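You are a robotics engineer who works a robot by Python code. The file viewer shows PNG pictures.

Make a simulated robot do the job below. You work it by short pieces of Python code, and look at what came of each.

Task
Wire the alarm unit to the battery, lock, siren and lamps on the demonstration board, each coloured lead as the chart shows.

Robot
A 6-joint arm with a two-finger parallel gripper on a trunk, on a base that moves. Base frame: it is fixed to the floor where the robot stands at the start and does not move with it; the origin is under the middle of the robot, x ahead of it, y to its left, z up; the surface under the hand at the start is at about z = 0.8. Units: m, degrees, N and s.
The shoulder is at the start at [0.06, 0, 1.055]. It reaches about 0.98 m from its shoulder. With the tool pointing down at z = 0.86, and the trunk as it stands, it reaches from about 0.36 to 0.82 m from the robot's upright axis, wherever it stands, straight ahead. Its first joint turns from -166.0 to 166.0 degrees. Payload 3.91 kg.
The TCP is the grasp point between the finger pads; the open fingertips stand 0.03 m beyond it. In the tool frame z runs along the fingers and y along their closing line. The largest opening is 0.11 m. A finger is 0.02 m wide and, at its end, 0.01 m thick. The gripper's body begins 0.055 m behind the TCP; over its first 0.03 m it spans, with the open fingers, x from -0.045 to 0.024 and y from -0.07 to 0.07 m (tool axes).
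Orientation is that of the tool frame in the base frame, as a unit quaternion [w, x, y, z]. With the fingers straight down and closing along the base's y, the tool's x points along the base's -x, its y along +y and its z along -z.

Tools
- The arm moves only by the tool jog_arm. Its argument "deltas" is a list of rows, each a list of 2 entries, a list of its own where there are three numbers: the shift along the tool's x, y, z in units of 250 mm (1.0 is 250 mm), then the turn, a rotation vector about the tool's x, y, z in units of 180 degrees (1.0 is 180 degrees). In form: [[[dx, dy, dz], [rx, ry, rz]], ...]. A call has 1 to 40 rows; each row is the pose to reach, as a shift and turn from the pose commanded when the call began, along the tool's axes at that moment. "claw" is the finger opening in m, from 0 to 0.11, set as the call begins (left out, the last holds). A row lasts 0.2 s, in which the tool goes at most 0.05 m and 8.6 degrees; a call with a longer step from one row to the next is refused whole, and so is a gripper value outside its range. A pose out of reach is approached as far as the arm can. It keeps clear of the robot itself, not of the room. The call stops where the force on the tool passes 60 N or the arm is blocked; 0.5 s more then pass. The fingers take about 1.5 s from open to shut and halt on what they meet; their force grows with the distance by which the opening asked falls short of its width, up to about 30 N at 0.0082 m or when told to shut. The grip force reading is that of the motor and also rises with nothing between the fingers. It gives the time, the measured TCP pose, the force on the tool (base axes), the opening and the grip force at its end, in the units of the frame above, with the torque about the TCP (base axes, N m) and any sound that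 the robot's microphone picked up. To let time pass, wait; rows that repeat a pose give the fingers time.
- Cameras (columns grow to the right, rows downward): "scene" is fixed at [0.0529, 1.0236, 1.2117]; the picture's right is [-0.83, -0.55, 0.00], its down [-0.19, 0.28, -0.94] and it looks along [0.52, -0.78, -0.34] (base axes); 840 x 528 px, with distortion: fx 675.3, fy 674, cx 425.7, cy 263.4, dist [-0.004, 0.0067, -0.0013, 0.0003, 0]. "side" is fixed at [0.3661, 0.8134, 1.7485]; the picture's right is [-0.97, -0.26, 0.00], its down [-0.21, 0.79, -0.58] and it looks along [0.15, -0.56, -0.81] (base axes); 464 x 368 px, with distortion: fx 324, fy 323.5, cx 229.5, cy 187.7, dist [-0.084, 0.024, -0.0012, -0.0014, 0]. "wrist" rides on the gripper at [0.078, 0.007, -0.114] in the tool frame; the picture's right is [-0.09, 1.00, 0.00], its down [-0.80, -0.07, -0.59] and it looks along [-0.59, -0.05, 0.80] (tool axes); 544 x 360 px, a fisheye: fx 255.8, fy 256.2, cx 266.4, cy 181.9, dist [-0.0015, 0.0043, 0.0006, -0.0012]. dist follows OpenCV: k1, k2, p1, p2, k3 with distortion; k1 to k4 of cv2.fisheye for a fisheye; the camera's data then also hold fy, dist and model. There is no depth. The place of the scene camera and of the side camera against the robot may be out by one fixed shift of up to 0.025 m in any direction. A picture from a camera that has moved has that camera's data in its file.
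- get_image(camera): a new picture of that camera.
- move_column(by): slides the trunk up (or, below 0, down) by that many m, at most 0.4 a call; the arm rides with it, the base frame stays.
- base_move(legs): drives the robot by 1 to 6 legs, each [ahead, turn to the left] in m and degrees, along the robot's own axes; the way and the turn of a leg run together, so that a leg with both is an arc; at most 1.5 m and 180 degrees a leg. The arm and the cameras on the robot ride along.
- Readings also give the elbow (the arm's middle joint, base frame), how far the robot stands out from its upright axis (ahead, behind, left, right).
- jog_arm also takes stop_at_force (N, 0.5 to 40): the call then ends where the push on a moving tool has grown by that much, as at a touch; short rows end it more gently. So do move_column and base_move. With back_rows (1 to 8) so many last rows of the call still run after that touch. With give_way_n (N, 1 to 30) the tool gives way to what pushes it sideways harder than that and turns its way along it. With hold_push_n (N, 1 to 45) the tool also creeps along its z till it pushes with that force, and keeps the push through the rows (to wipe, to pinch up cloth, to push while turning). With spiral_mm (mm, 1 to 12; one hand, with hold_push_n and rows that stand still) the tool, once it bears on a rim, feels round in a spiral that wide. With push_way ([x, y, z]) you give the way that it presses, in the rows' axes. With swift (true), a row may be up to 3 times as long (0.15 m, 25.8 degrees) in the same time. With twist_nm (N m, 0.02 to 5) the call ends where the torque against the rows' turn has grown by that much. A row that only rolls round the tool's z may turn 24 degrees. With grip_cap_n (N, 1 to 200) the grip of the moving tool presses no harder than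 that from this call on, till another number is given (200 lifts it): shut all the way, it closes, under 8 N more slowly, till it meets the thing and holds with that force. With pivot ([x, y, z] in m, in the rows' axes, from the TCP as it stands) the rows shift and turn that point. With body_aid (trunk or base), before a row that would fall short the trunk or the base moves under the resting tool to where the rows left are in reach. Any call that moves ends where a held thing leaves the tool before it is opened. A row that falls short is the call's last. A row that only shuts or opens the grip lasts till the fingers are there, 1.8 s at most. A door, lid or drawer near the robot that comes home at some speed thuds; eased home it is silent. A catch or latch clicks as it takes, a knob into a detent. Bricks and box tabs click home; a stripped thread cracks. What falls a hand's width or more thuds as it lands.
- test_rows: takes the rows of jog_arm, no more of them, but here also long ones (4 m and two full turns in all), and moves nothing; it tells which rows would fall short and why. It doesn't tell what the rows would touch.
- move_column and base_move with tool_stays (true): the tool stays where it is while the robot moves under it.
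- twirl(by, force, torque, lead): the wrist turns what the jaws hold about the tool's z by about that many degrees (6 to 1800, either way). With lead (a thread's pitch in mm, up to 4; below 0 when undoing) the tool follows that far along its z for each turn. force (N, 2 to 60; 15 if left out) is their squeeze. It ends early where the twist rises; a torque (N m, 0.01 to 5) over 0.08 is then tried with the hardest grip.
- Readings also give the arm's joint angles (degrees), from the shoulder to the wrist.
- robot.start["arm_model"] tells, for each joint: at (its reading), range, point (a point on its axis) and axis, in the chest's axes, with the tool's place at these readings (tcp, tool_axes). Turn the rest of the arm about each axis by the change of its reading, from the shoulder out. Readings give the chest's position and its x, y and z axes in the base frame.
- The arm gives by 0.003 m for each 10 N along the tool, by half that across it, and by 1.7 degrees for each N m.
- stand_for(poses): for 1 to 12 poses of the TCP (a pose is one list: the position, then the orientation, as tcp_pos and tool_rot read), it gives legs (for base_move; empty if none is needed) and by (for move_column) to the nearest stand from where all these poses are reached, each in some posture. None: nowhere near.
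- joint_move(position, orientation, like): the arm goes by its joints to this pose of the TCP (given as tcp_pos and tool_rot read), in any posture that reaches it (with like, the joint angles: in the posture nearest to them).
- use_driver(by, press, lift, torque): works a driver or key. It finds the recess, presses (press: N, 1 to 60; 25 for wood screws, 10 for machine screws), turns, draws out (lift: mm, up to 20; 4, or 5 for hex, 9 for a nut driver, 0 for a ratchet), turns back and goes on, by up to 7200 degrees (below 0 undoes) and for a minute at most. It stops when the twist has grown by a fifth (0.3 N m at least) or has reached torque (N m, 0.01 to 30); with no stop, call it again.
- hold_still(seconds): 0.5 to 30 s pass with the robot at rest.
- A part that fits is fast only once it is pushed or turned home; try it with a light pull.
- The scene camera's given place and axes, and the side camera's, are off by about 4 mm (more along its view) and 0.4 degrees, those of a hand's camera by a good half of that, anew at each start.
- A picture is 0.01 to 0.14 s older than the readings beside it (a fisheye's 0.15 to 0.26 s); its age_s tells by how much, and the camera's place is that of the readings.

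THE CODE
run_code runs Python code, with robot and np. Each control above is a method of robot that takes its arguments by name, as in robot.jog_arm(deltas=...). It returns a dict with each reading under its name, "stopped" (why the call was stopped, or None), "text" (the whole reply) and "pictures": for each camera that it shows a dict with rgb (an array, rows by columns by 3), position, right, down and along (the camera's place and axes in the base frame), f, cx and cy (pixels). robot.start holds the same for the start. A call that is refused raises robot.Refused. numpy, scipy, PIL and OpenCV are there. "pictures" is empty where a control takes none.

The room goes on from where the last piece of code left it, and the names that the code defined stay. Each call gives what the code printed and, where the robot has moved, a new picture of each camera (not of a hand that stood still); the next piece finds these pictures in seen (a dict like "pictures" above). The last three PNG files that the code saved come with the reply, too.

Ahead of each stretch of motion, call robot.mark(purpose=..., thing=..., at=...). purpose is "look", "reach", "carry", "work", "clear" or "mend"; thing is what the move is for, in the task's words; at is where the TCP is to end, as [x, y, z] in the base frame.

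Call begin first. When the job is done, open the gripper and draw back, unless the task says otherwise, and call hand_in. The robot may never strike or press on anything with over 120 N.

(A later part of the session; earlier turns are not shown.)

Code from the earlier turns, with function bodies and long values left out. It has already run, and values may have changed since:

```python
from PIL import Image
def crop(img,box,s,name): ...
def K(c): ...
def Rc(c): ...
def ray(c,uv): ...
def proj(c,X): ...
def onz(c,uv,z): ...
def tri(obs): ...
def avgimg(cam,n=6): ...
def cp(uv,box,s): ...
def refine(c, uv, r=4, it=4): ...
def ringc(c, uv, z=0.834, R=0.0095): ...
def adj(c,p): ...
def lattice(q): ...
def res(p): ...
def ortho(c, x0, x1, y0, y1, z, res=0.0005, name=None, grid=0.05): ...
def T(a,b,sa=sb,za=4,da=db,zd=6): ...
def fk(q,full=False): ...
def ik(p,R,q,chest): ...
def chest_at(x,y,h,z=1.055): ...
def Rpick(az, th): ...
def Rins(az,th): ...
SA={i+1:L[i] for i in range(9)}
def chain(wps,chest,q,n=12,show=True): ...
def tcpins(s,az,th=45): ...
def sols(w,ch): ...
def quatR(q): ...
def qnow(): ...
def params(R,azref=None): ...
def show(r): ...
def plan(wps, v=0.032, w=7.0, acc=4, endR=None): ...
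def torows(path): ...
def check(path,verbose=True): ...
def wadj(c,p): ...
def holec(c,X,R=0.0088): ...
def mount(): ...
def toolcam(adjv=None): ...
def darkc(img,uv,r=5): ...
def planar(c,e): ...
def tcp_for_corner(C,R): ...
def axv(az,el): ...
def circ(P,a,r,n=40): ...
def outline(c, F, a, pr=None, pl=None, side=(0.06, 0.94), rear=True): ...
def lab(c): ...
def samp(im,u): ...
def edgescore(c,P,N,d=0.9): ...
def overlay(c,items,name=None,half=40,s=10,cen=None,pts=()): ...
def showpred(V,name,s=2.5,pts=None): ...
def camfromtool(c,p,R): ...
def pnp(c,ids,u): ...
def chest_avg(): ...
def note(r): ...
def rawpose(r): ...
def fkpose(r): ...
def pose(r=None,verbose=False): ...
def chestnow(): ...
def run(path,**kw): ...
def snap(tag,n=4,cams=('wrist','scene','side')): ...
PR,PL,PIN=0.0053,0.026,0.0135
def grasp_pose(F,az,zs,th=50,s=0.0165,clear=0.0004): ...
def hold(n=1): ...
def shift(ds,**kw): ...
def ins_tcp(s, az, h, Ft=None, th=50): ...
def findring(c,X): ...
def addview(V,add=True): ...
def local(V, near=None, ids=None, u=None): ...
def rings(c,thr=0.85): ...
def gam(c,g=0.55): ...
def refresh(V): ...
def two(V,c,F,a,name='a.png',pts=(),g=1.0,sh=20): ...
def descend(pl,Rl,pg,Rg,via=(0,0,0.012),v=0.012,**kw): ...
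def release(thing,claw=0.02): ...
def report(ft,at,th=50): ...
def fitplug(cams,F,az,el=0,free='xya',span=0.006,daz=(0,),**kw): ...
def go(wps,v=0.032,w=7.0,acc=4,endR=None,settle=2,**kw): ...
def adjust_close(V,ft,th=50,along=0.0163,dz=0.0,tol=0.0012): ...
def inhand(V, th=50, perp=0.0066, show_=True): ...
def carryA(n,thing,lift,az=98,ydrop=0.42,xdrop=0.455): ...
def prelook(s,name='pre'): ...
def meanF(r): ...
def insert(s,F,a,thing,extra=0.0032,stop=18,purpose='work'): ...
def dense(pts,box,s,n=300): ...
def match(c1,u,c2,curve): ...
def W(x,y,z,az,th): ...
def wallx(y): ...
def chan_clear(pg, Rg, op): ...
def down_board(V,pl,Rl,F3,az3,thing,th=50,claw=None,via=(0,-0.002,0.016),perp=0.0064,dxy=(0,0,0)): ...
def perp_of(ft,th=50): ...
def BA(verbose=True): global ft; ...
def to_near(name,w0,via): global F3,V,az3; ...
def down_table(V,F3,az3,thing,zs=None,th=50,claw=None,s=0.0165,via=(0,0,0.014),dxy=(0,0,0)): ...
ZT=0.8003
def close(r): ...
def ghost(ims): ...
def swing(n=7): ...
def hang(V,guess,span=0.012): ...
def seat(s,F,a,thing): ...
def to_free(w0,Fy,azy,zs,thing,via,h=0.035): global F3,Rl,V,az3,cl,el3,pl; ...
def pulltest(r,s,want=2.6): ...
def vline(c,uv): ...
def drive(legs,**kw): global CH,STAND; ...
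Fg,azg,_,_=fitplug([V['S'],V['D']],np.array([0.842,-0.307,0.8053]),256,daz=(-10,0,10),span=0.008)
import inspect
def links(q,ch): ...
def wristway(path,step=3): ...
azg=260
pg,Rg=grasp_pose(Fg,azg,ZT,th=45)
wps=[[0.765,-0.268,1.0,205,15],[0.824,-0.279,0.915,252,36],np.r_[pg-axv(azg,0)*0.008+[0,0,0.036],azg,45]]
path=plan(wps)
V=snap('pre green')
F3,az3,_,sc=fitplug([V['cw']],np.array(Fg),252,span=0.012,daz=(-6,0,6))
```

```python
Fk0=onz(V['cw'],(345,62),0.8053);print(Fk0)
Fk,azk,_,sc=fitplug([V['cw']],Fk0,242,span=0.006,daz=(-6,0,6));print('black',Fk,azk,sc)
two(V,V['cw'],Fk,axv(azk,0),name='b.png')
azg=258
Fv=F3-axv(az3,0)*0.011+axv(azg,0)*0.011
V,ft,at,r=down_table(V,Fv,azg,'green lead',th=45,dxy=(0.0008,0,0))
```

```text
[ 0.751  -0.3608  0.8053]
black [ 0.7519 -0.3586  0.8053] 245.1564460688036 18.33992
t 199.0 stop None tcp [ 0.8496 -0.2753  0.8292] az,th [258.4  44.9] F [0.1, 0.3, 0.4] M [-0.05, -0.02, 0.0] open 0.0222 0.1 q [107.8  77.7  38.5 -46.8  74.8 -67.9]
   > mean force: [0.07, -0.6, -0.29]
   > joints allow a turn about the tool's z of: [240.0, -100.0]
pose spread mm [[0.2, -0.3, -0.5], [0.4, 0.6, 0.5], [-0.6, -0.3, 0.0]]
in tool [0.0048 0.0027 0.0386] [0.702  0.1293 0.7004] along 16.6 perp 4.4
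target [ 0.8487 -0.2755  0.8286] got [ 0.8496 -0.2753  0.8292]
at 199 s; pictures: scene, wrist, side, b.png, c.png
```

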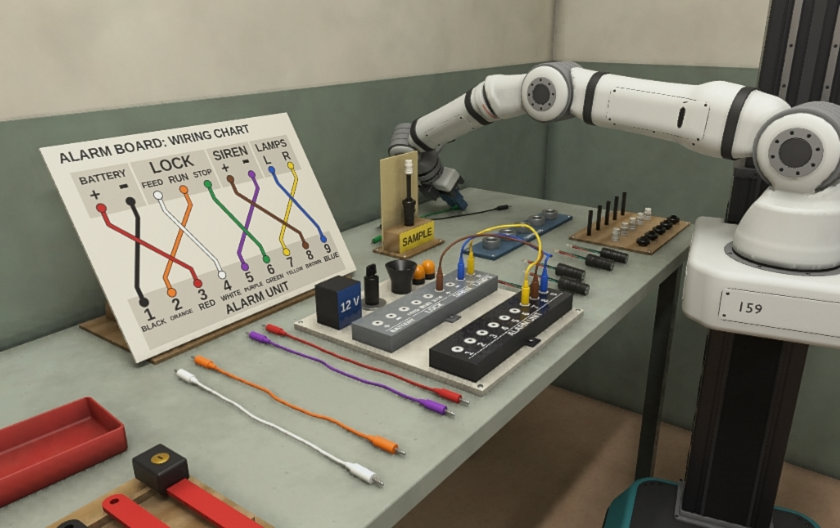

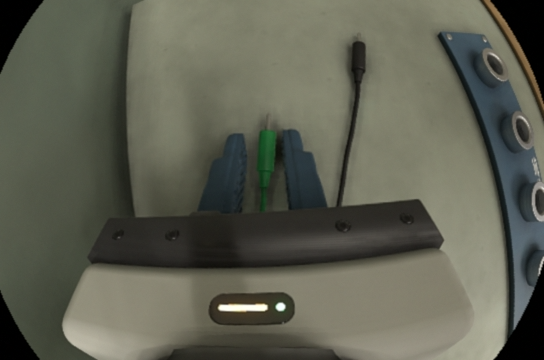

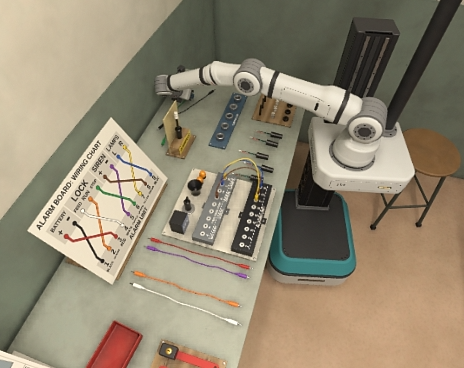

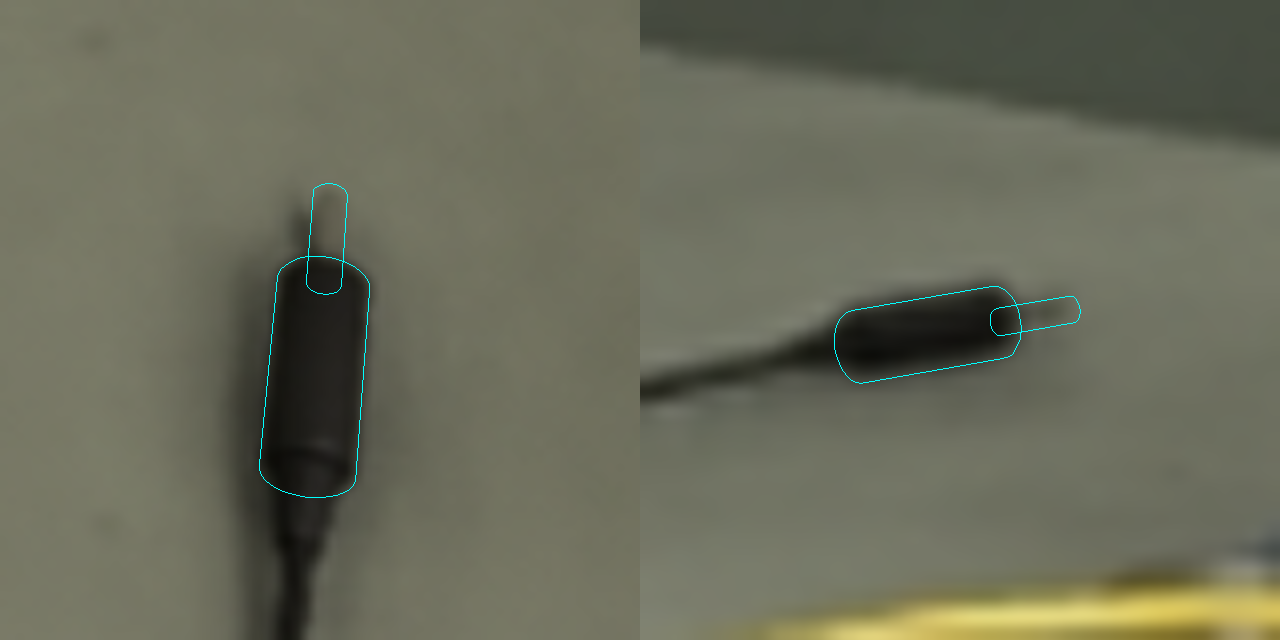

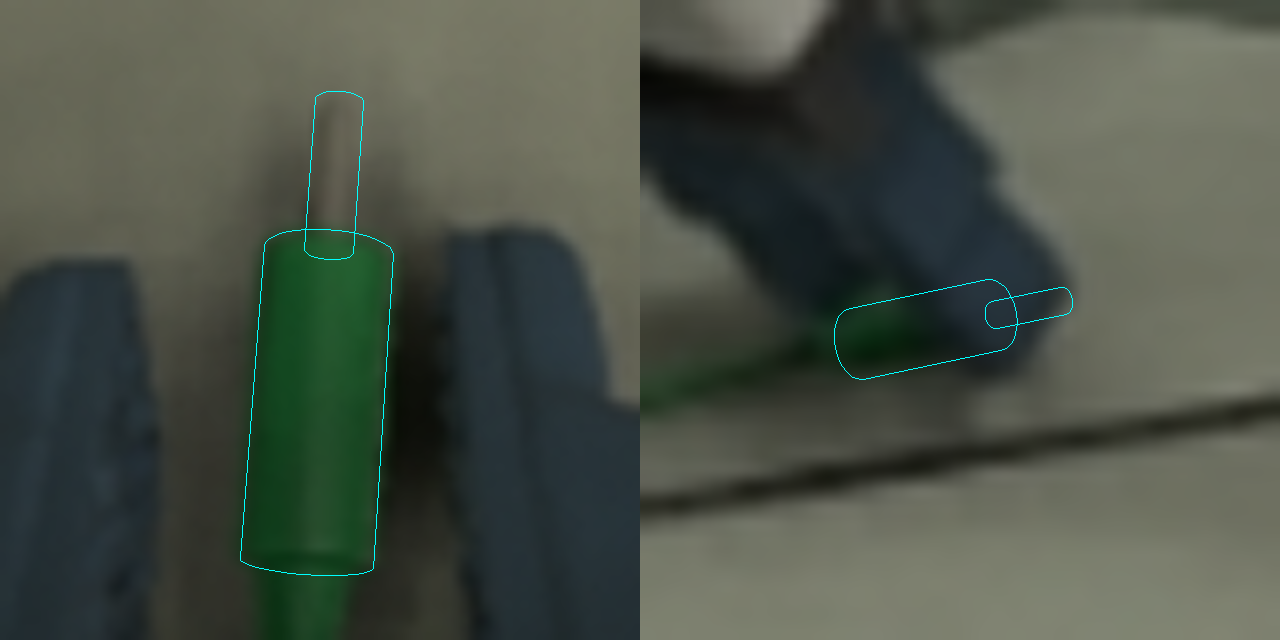

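```python
r=shift([[-0.0006,0,-0.0011]]*3,claw=0.0);assert 0.0085<r['opening']<0.011
Vg=snap('grip',cams=('wrist','scene'))
p,R=Vg['pose'];print(p)
Ft,At,tc=inhand(Vg,th=45,perp=0.0053)
overlay(tc,[(Ft,At)],'a.png')
```

```text
t 199.7 stop None tcp [ 0.8495 -0.2751  0.8286] az,th [258.4  44.9] F [0.8, 0.4, 3.4] M [-0.01, -0.01, 0.02] open 0.0097 29.8 q [107.8  77.6  38.8 -46.9  74.7 -67.8]
   > mean force: [-0.38, 0.6, 2.86]
   > joints allow a turn about the tool's z of: [240.0, -100.0]
pose spread mm [[-0.1, 1.2, -1.0], [-0.2, 0.2, 0.7], [0.3, -1.4, 0.3]]
[ 0.8495 -0.2751  0.8286]
in tool [0.0061 0.     0.0386] [0.7071 0.     0.7071] along 17.4 perp 5.3
at 200 s; pictures: scene, wrist, side, a.png
```

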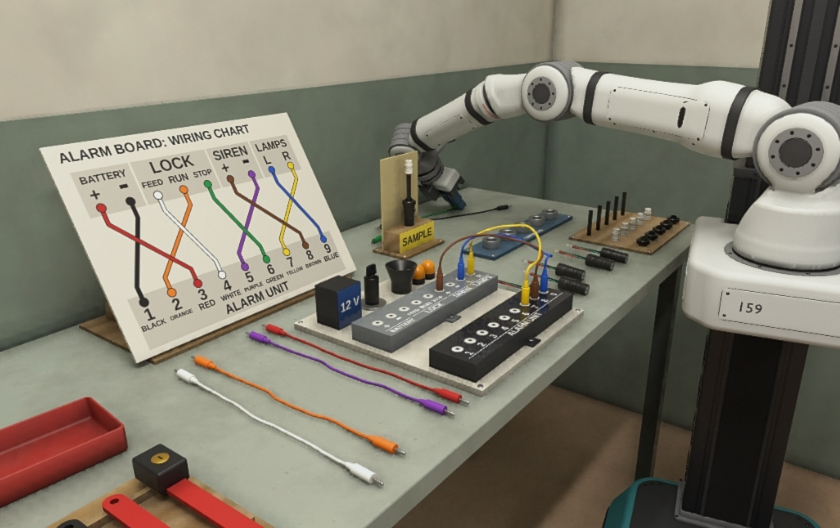

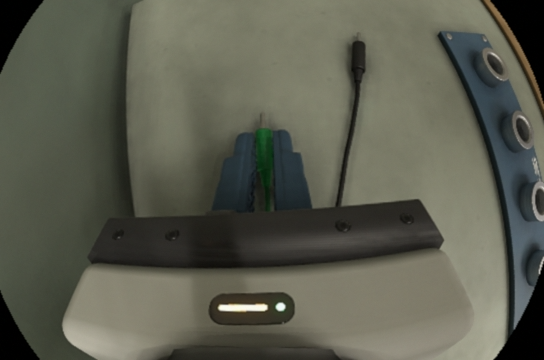

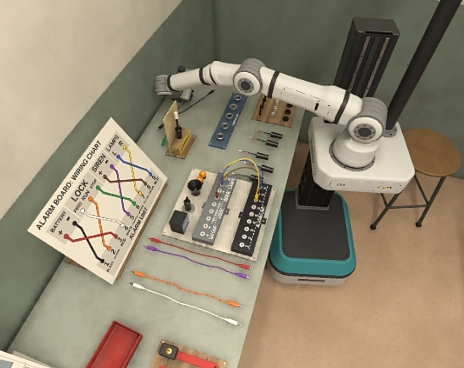

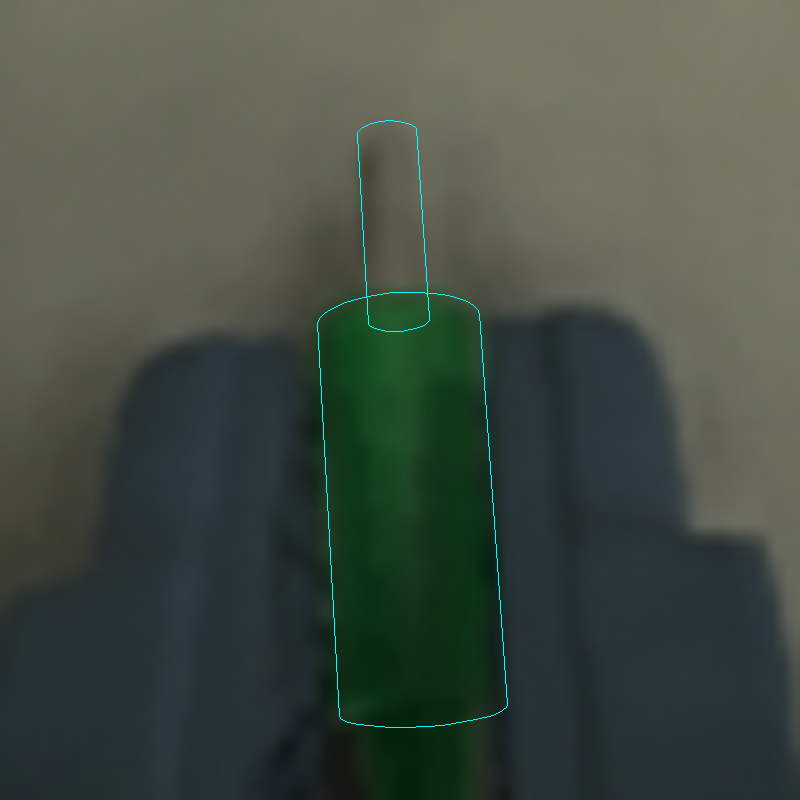

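```python
p,R=pose()
wps=[np.r_[p+[-0.003,0.006,0.04],258,43],[0.825,-0.22,0.97,252,32],[0.80,-0.175,1.07,228,20],[0.72,-0.13,1.18,180,2],[0.573,0.0,1.27,112,-18]]
path=plan(wps,v=0.028,acc=5);print(check(path));wristway(path)
```

```text
rows 33 end q [ 87.   2.  92. -18.  83.  83.] min|J5| 75.0 max dq [3. 3. 4. 4. 4. 9.] bad [] err 0.0
True
0 tcp [ 0.849 -0.275  0.833] wrist [ 0.879 -0.133  0.978] maxx 0.935 body maxx 0.93 elbow [ 0.53 -0.09  1.11] q [108.  77.  39. -47.  75. -68.]
3 tcp [ 0.844 -0.264  0.885] wrist [ 0.874 -0.131  1.037] maxx 0.929 body maxx 0.926 elbow [ 0.52 -0.09  1.16] q [108.  70.  44. -43.  76. -70.]
6 tcp [ 0.829 -0.229  0.952] wrist [ 0.862 -0.119  1.122] maxx 0.913 body maxx 0.915 elbow [ 0.5  -0.08  1.22] q [107.  61.  49. -34.  79. -70.]
9 tcp [ 0.814 -0.197  1.021] wrist [ 0.856 -0.117  1.205] maxx 0.901 body maxx 0.908 elbow [ 0.49 -0.08  1.25] q [107.  56.  46. -24.  88. -65.]
12 tcp [ 0.795 -0.171  1.081] wrist [ 0.842 -0.125  1.275] maxx 0.892 body maxx 0.893 elbow [ 0.47 -0.08  1.27] q [108.  52.  44. -14.  96. -51.]
15 tcp [ 0.768 -0.154  1.128] wrist [ 0.803 -0.136  1.329] maxx 0.855 body maxx 0.853 elbow [ 0.44 -0.08  1.32] q [109.  43.  52.  -6.  95. -34.]
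18 tcp [ 0.735 -0.139  1.166] wrist [ 0.751 -0.136  1.37 ] maxx 0.804 body maxx 0.796 elbow [ 0.38 -0.08  1.37] q [110.  33.  63.  -1.  89. -17.]
21 tcp [ 0.7   -0.116  1.198] wrist [ 0.695 -0.115  1.403] maxx 0.746 body maxx 0.754 elbow [ 0.33 -0.07  1.41] q [108.  23.  74.  -0.  82.   3.]
24 tcp [ 0.662 -0.085  1.226] wrist [ 0.639 -0.072  1.43 ] maxx 0.687 body maxx 0.724 elbow [ 0.27 -0.05  1.44] q [104.  14.  83.  -3.  77.  26.]
27 tcp [ 0.62  -0.047  1.25 ] wrist [ 0.59  -0.013  1.45 ] maxx 0.639 body maxx 0.686 elbow [ 0.22 -0.04  1.45] q [ 97.   6.  89. -10.  77.  53.]
30 tcp [ 0.582 -0.009  1.267] wrist [0.556 0.045 1.463] maxx 0.612 body maxx 0.648 elbow [ 0.19 -0.03  1.45] q [ 89.   3.  92. -17.  82.  78.]
32 tcp [0.573 0.    1.27 ] wrist [0.549 0.059 1.465] maxx 0.606 body maxx 0.638 elbow [ 0.19 -0.03  1.45] q [ 87.   2.  92. -18.  83.  83.]
at 200 s; pictures: none, as the robot has not moved
```

```python
robot.mark(purpose='carry',thing='green lead',at=[0.573,0.0,1.27])
r=go(wps,v=0.028,acc=5)
V=snap('green lifted')
crop(V['scene']['rgb'],(340,0,660,300),4,'a.png')
crop(V['side']['rgb'],(110,0,330,200),5,'b.png')
Ft2,At2,tc=inhand(V,th=45,perp=0.0053)
overlay(tc,[(Ft,At)],'c.png')
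```

```text
rows 35 end q [ 87.   2.  92. -18.  83.  83.] min|J5| 75.0 max dq [3. 3. 4. 4. 4. 9.] bad [] err 0.0
t 206.8 stop None tcp [0.573  0.001  1.2683] az,th [111.7 -17.9] F [-0.5, 0.3, -0.2] M [0.01, -0.01, -0.01] open 0.0097 30.4 q [ 86.9   2.3  92.1 -17.9  83.5  83.9]
   > mean force: [0.29, -0.34, -0.14]
   > joints allow a turn about the tool's z of: [80.0, -250.0]
pose spread mm [[-1.0, 1.0, -0.2], [0.4, 0.7, 0.2], [0.6, -1.6, 0.0]]
in tool [ 0.0061 -0.0004  0.0386] [0.7071 0.     0.7071] along 17.4 perp 5.3
at 207 s; pictures: scene, wrist, side, a.png, b.png, c.png
```

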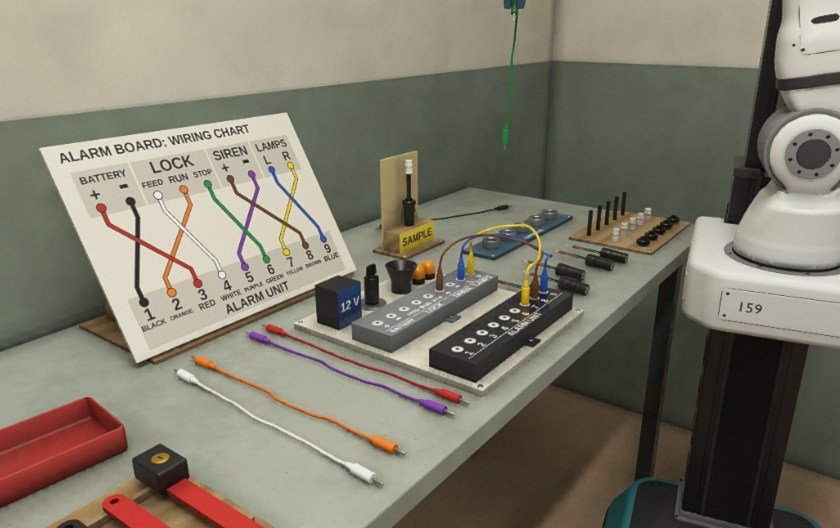

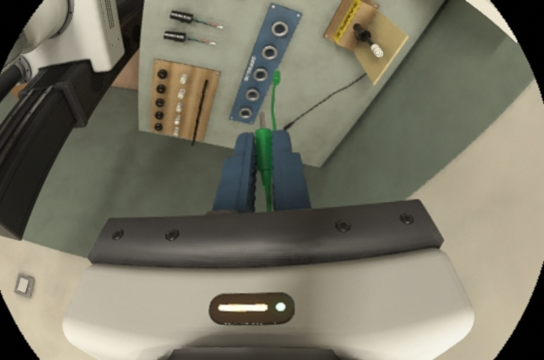

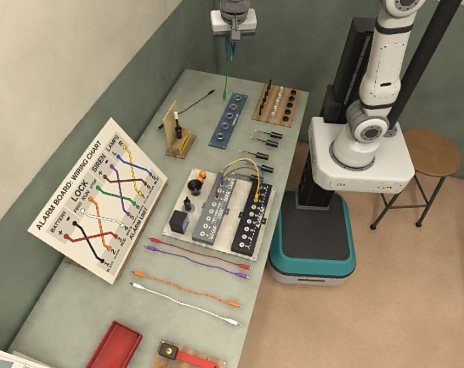

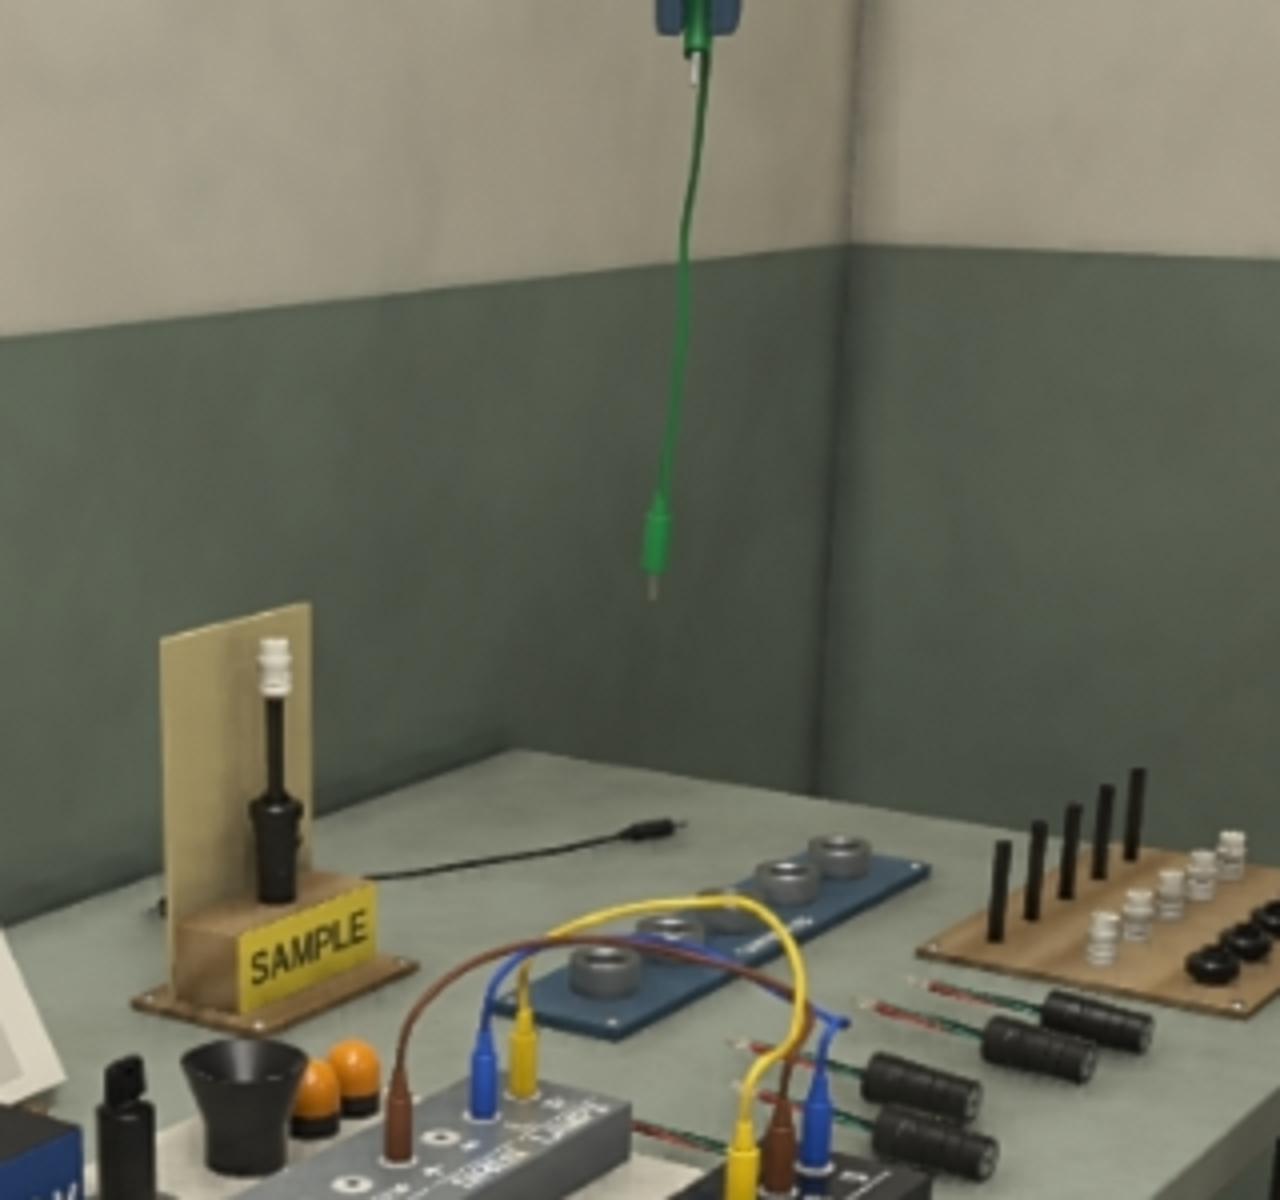

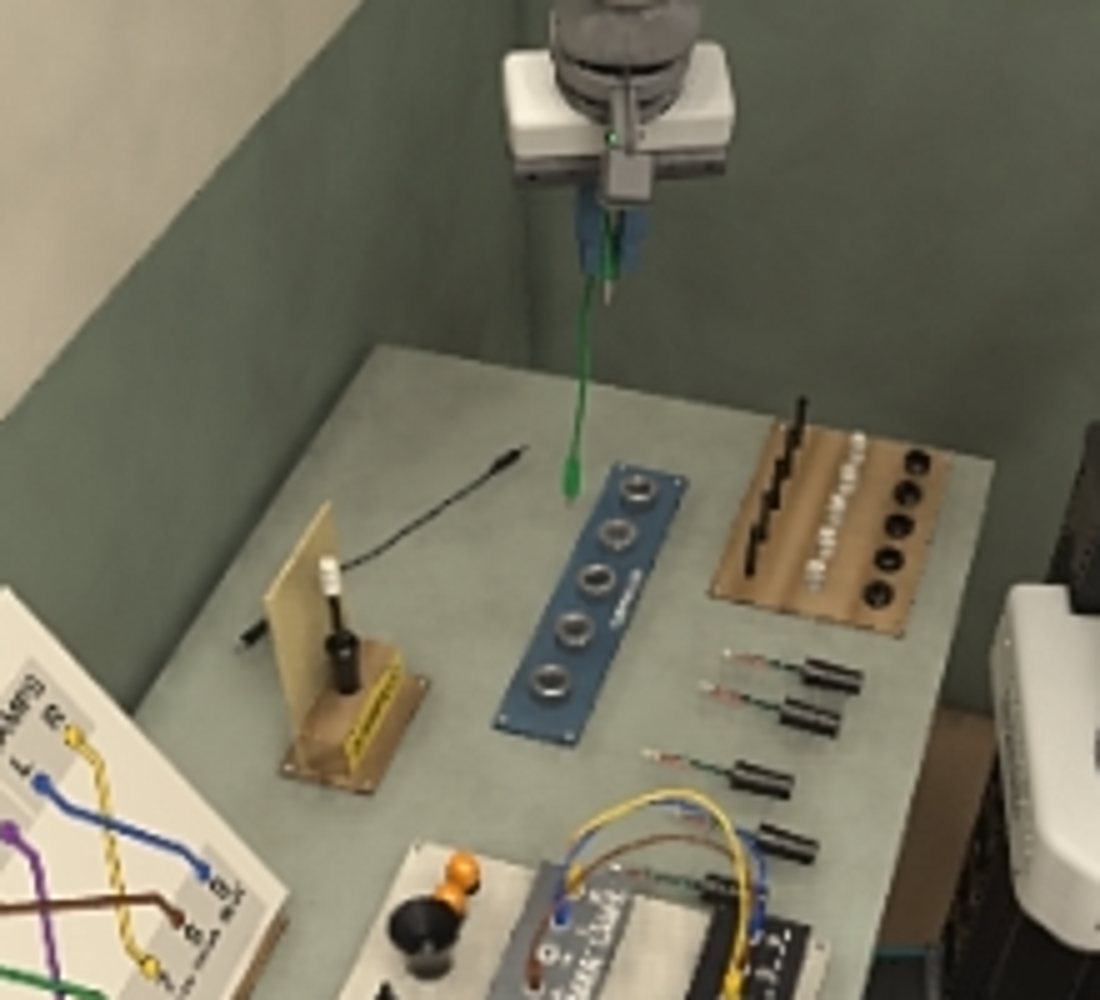

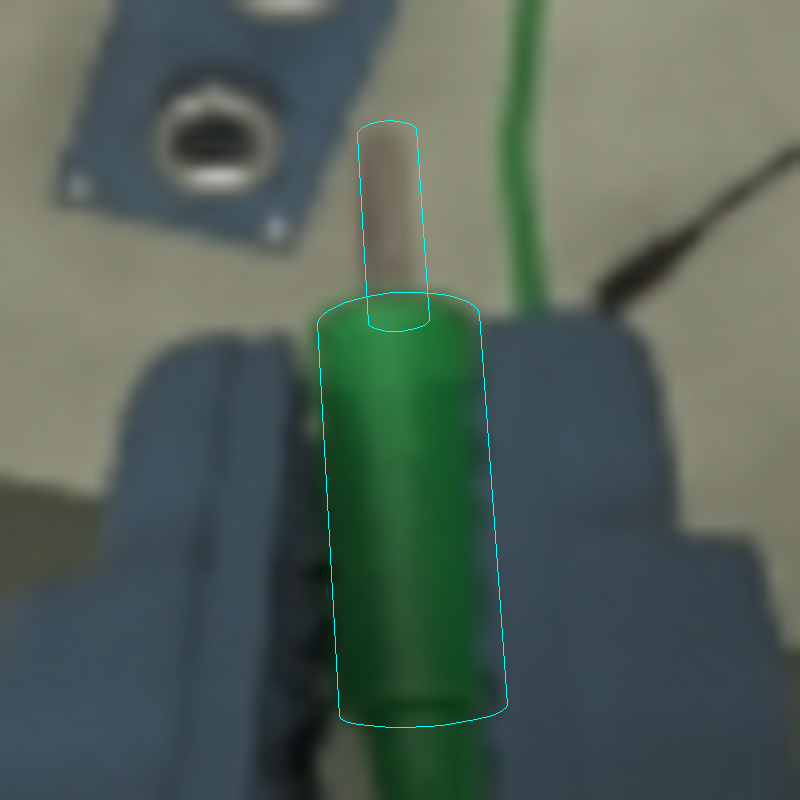

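```python
g=tri([V['S'],V['D']],[(340+655/4,572/4),(110+571/5,497/5)]) if False else None
```

```text
at 207 s; pictures: none, as the robot has not moved
```

```python
X,e=tri([(V['S'],(340+655/4,572/4)),(V['D'],(110+571/5,497/5))]);print(X,e,X-V['pose'][0])
assert X[2]-PIN>0.975
robot.mark(purpose='carry',thing='green lead',at=[0.49,0.443,1.268])
r=drive([[0.45,0]])
V=snap('green at board')
try: pl,Rl,cl=local(V)
except Exception as e: print(e)
fr=swing()
```

```text
[ 0.6158 -0.0677  1.0108] [array([ 0.4, -0.1]), array([-0.2,  0.1])] [ 0.0428 -0.0687 -0.2575]
t 210.5 stop None tcp [0.488  0.4473 1.2676] az,th [112.1 -17.9] F [-0.2, 0.2, 0.1] M [0.02, 0.0, -0.01] open 0.0097 29.8 q [ 86.9   2.3  92.1 -17.9  83.5  83.8]
[0.0625, 0.3422, 100.9] [0.0643, 0.3429, 1.0556]
pose spread mm [[-0.2, 0.0, -0.7], [0.5, 1.1, 0.6], [-0.3, -1.1, 0.1]]
local corr mm [0.31 0.03 0.28] deg [-0.02 -0.06  0.09] n 11 res 0.27
at 212 s; pictures: scene, wrist, side, a.png, b.png
```

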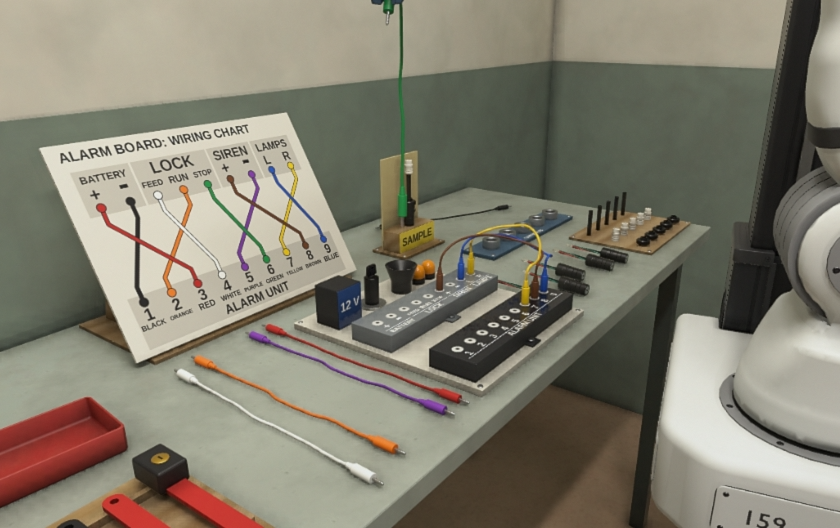

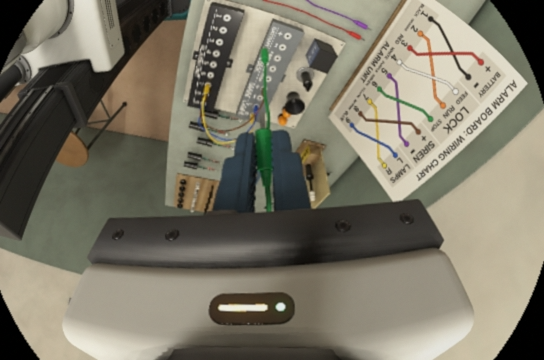

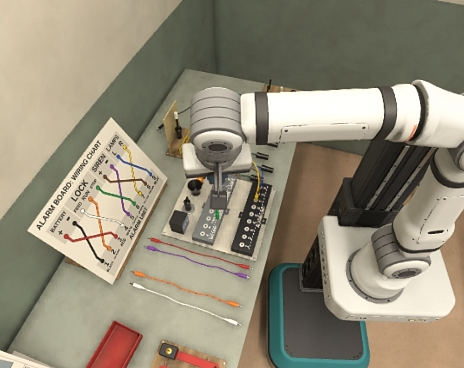

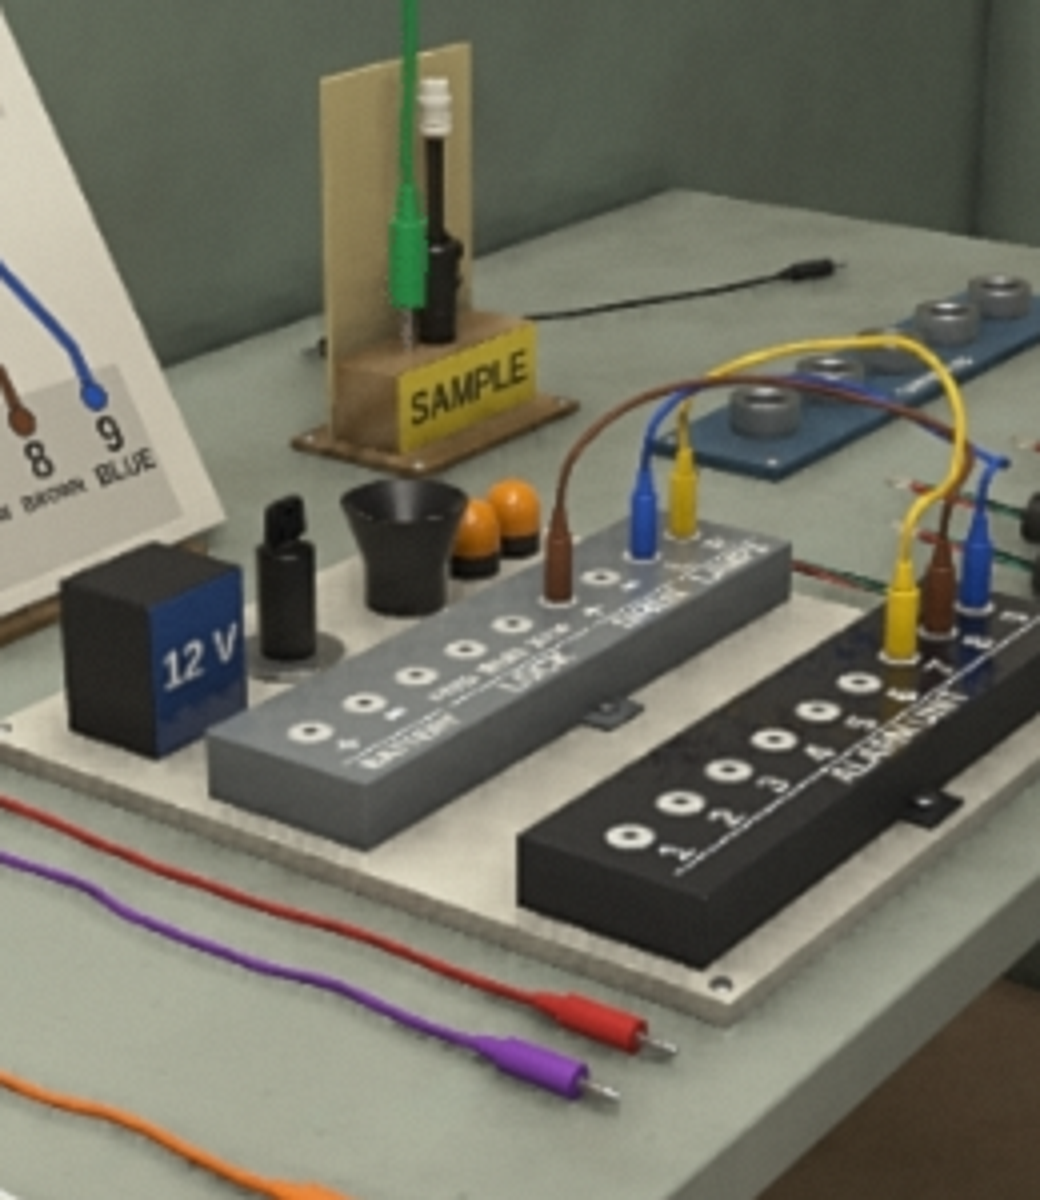

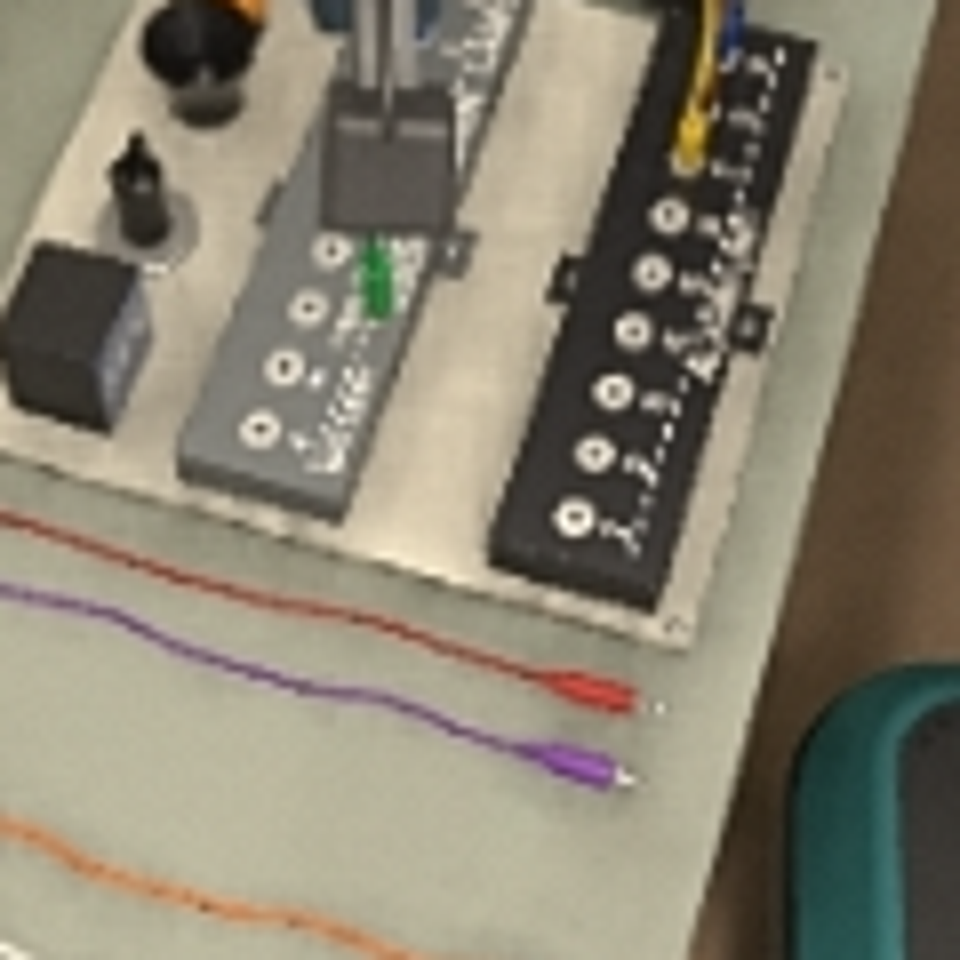

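```python
Fh=hang(V,V['pose'][0]+[0.043,-0.069,-0.2575]);off=Fh-V['pose'][0]
for az in (88,92,96):
    pre=ins_tcp(SA[6],az,0.009,th=45);print(az,pre,[np.round(q) for q in sols(pre,chestnow())])
print(SA[6],wallx(0.39),wallx(0.35))
```

```text
hanging face [0.5276 0.3771 0.9936] rel [ 0.0396 -0.0701 -0.2739]
88 [  0.436    0.2554   0.8906  88.     -45.    ] [array([101.,  31., 131., -72.,  48., 156.]), array([101.,  31., 131., 108., -48., -24.])]
92 [  0.4344   0.2554   0.8906  92.     -45.    ] [array([101.,  31., 133., -76.,  47., 157.]), array([101.,  31., 133., 104., -47., -23.])]
96 [  0.4328   0.2553   0.8906  96.     -45.    ] [array([102.,  30., 135., -81.,  45., 159.]), array([102.,  30., 135.,  99., -45., -21.])]
[0.4352 0.2324 0.8366] (0.471684, 0.531684) (0.46999199999999997, 0.529992)
at 212 s; pictures: b.png
```

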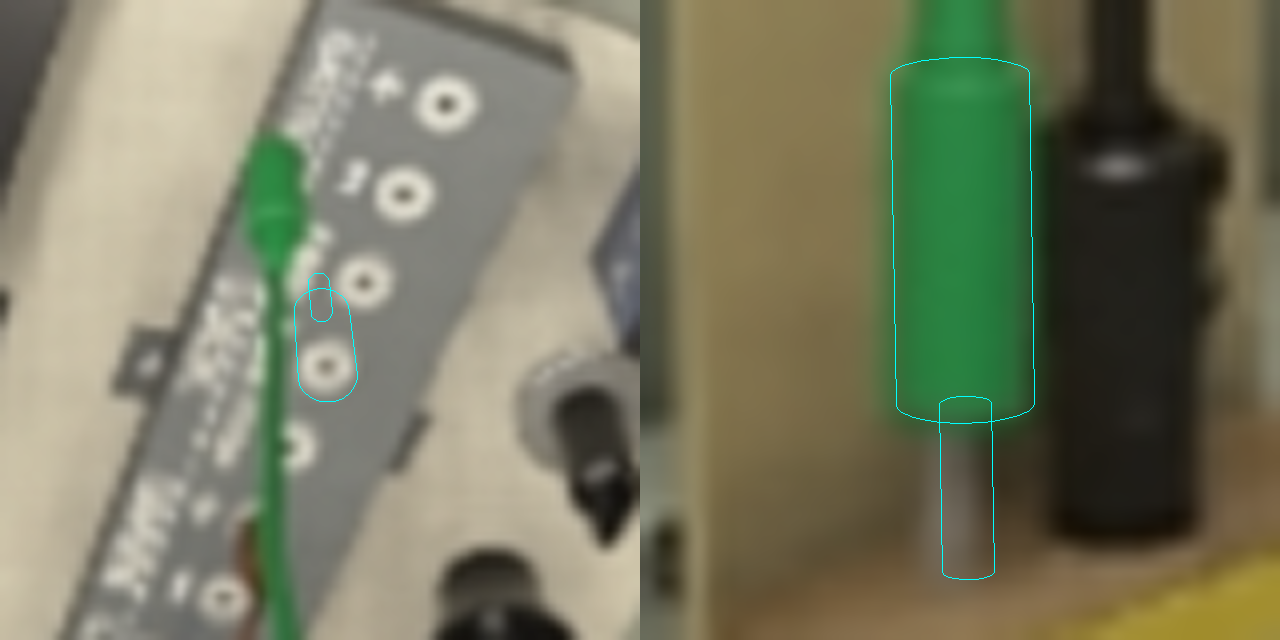

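```python
V=snap('green at board 2')
X,e=tri([(V['S'],(401.9,216.5)),(V['cw'],(265.5,49.5)),(V['D'],(217,219.5))]);print(X,e)
Fh=hang(V,X,span=0.004);off=Fh-V['pose'][0]
```

```text
pose spread mm [[-0.2, 0.0, -0.7], [0.5, 1.1, 0.6], [-0.3, -1.1, 0.1]]
[0.5091 0.3986 1.0017] [array([-1.1,  0.3]), array([-1.1, -0.7]), array([-0.1, -0.6])]
hanging face [0.5098 0.3947 1.0026] rel [ 0.0218 -0.0526 -0.265 ]
at 212 s; pictures: b.png
```

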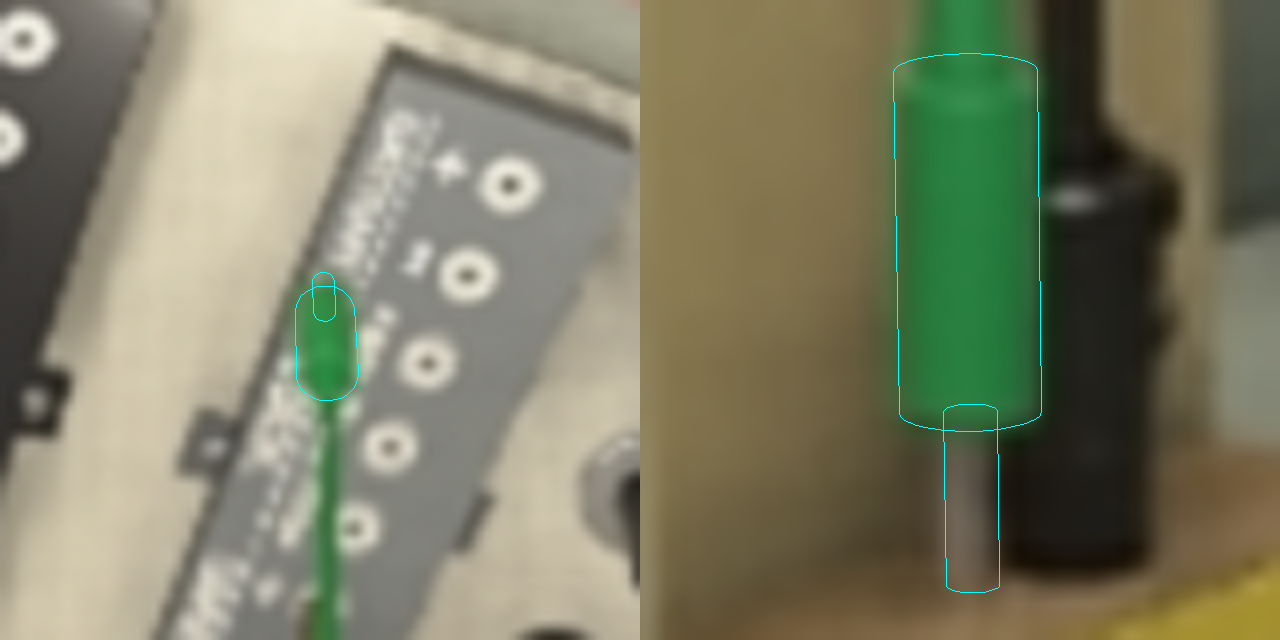

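```python
pre=ins_tcp(SA[6],97,0.009,th=45)
robot.mark(purpose='carry',thing='green lead',at=pre[:3].tolist())
r=go([[0.492,0.448,1.084,112,-18],[0.488,0.403,1.03,108,-26],[0.472,0.33,0.978,104,-36],[0.466,0.27,0.922,100,-43],[0.448,0.256,0.899,97,-45],pre],v=0.024,acc=5)
V,F,a=prelook(SA[6])
```

```text
rows 28 end q [102.  30. 135. -83.  45. 159.] min|J5| 44.0 max dq [2. 3. 3. 5. 3. 5.] bad [] err 0.0
t 217.5 stop None tcp [0.4336 0.2548 0.8915] az,th [ 97.2 -44.9] F [-0.6, -0.3, -0.7] M [0.0, -0.01, 0.0] open 0.0097 29.8 q [101.6  29.6 135.3 -82.3  44.9 158.6]
   > mean force: [-0.09, -0.11, -0.45]
   > joints allow a turn about the tool's z of: [10.0, -330.0]
pose spread mm [[-0.8, -0.1, -0.6], [0.5, 1.1, 0.8], [0.3, -1.1, -0.2]]
local corr mm [ 0.71 -0.69  0.06] deg [-0.03  0.03  0.02] n 7 res 0.08
socket-tip mm [-1.9  1.1 -9.9] [-0.0011  0.002  -1.    ]
at 218 s; pictures: scene, wrist, side, a.png, b.png
```

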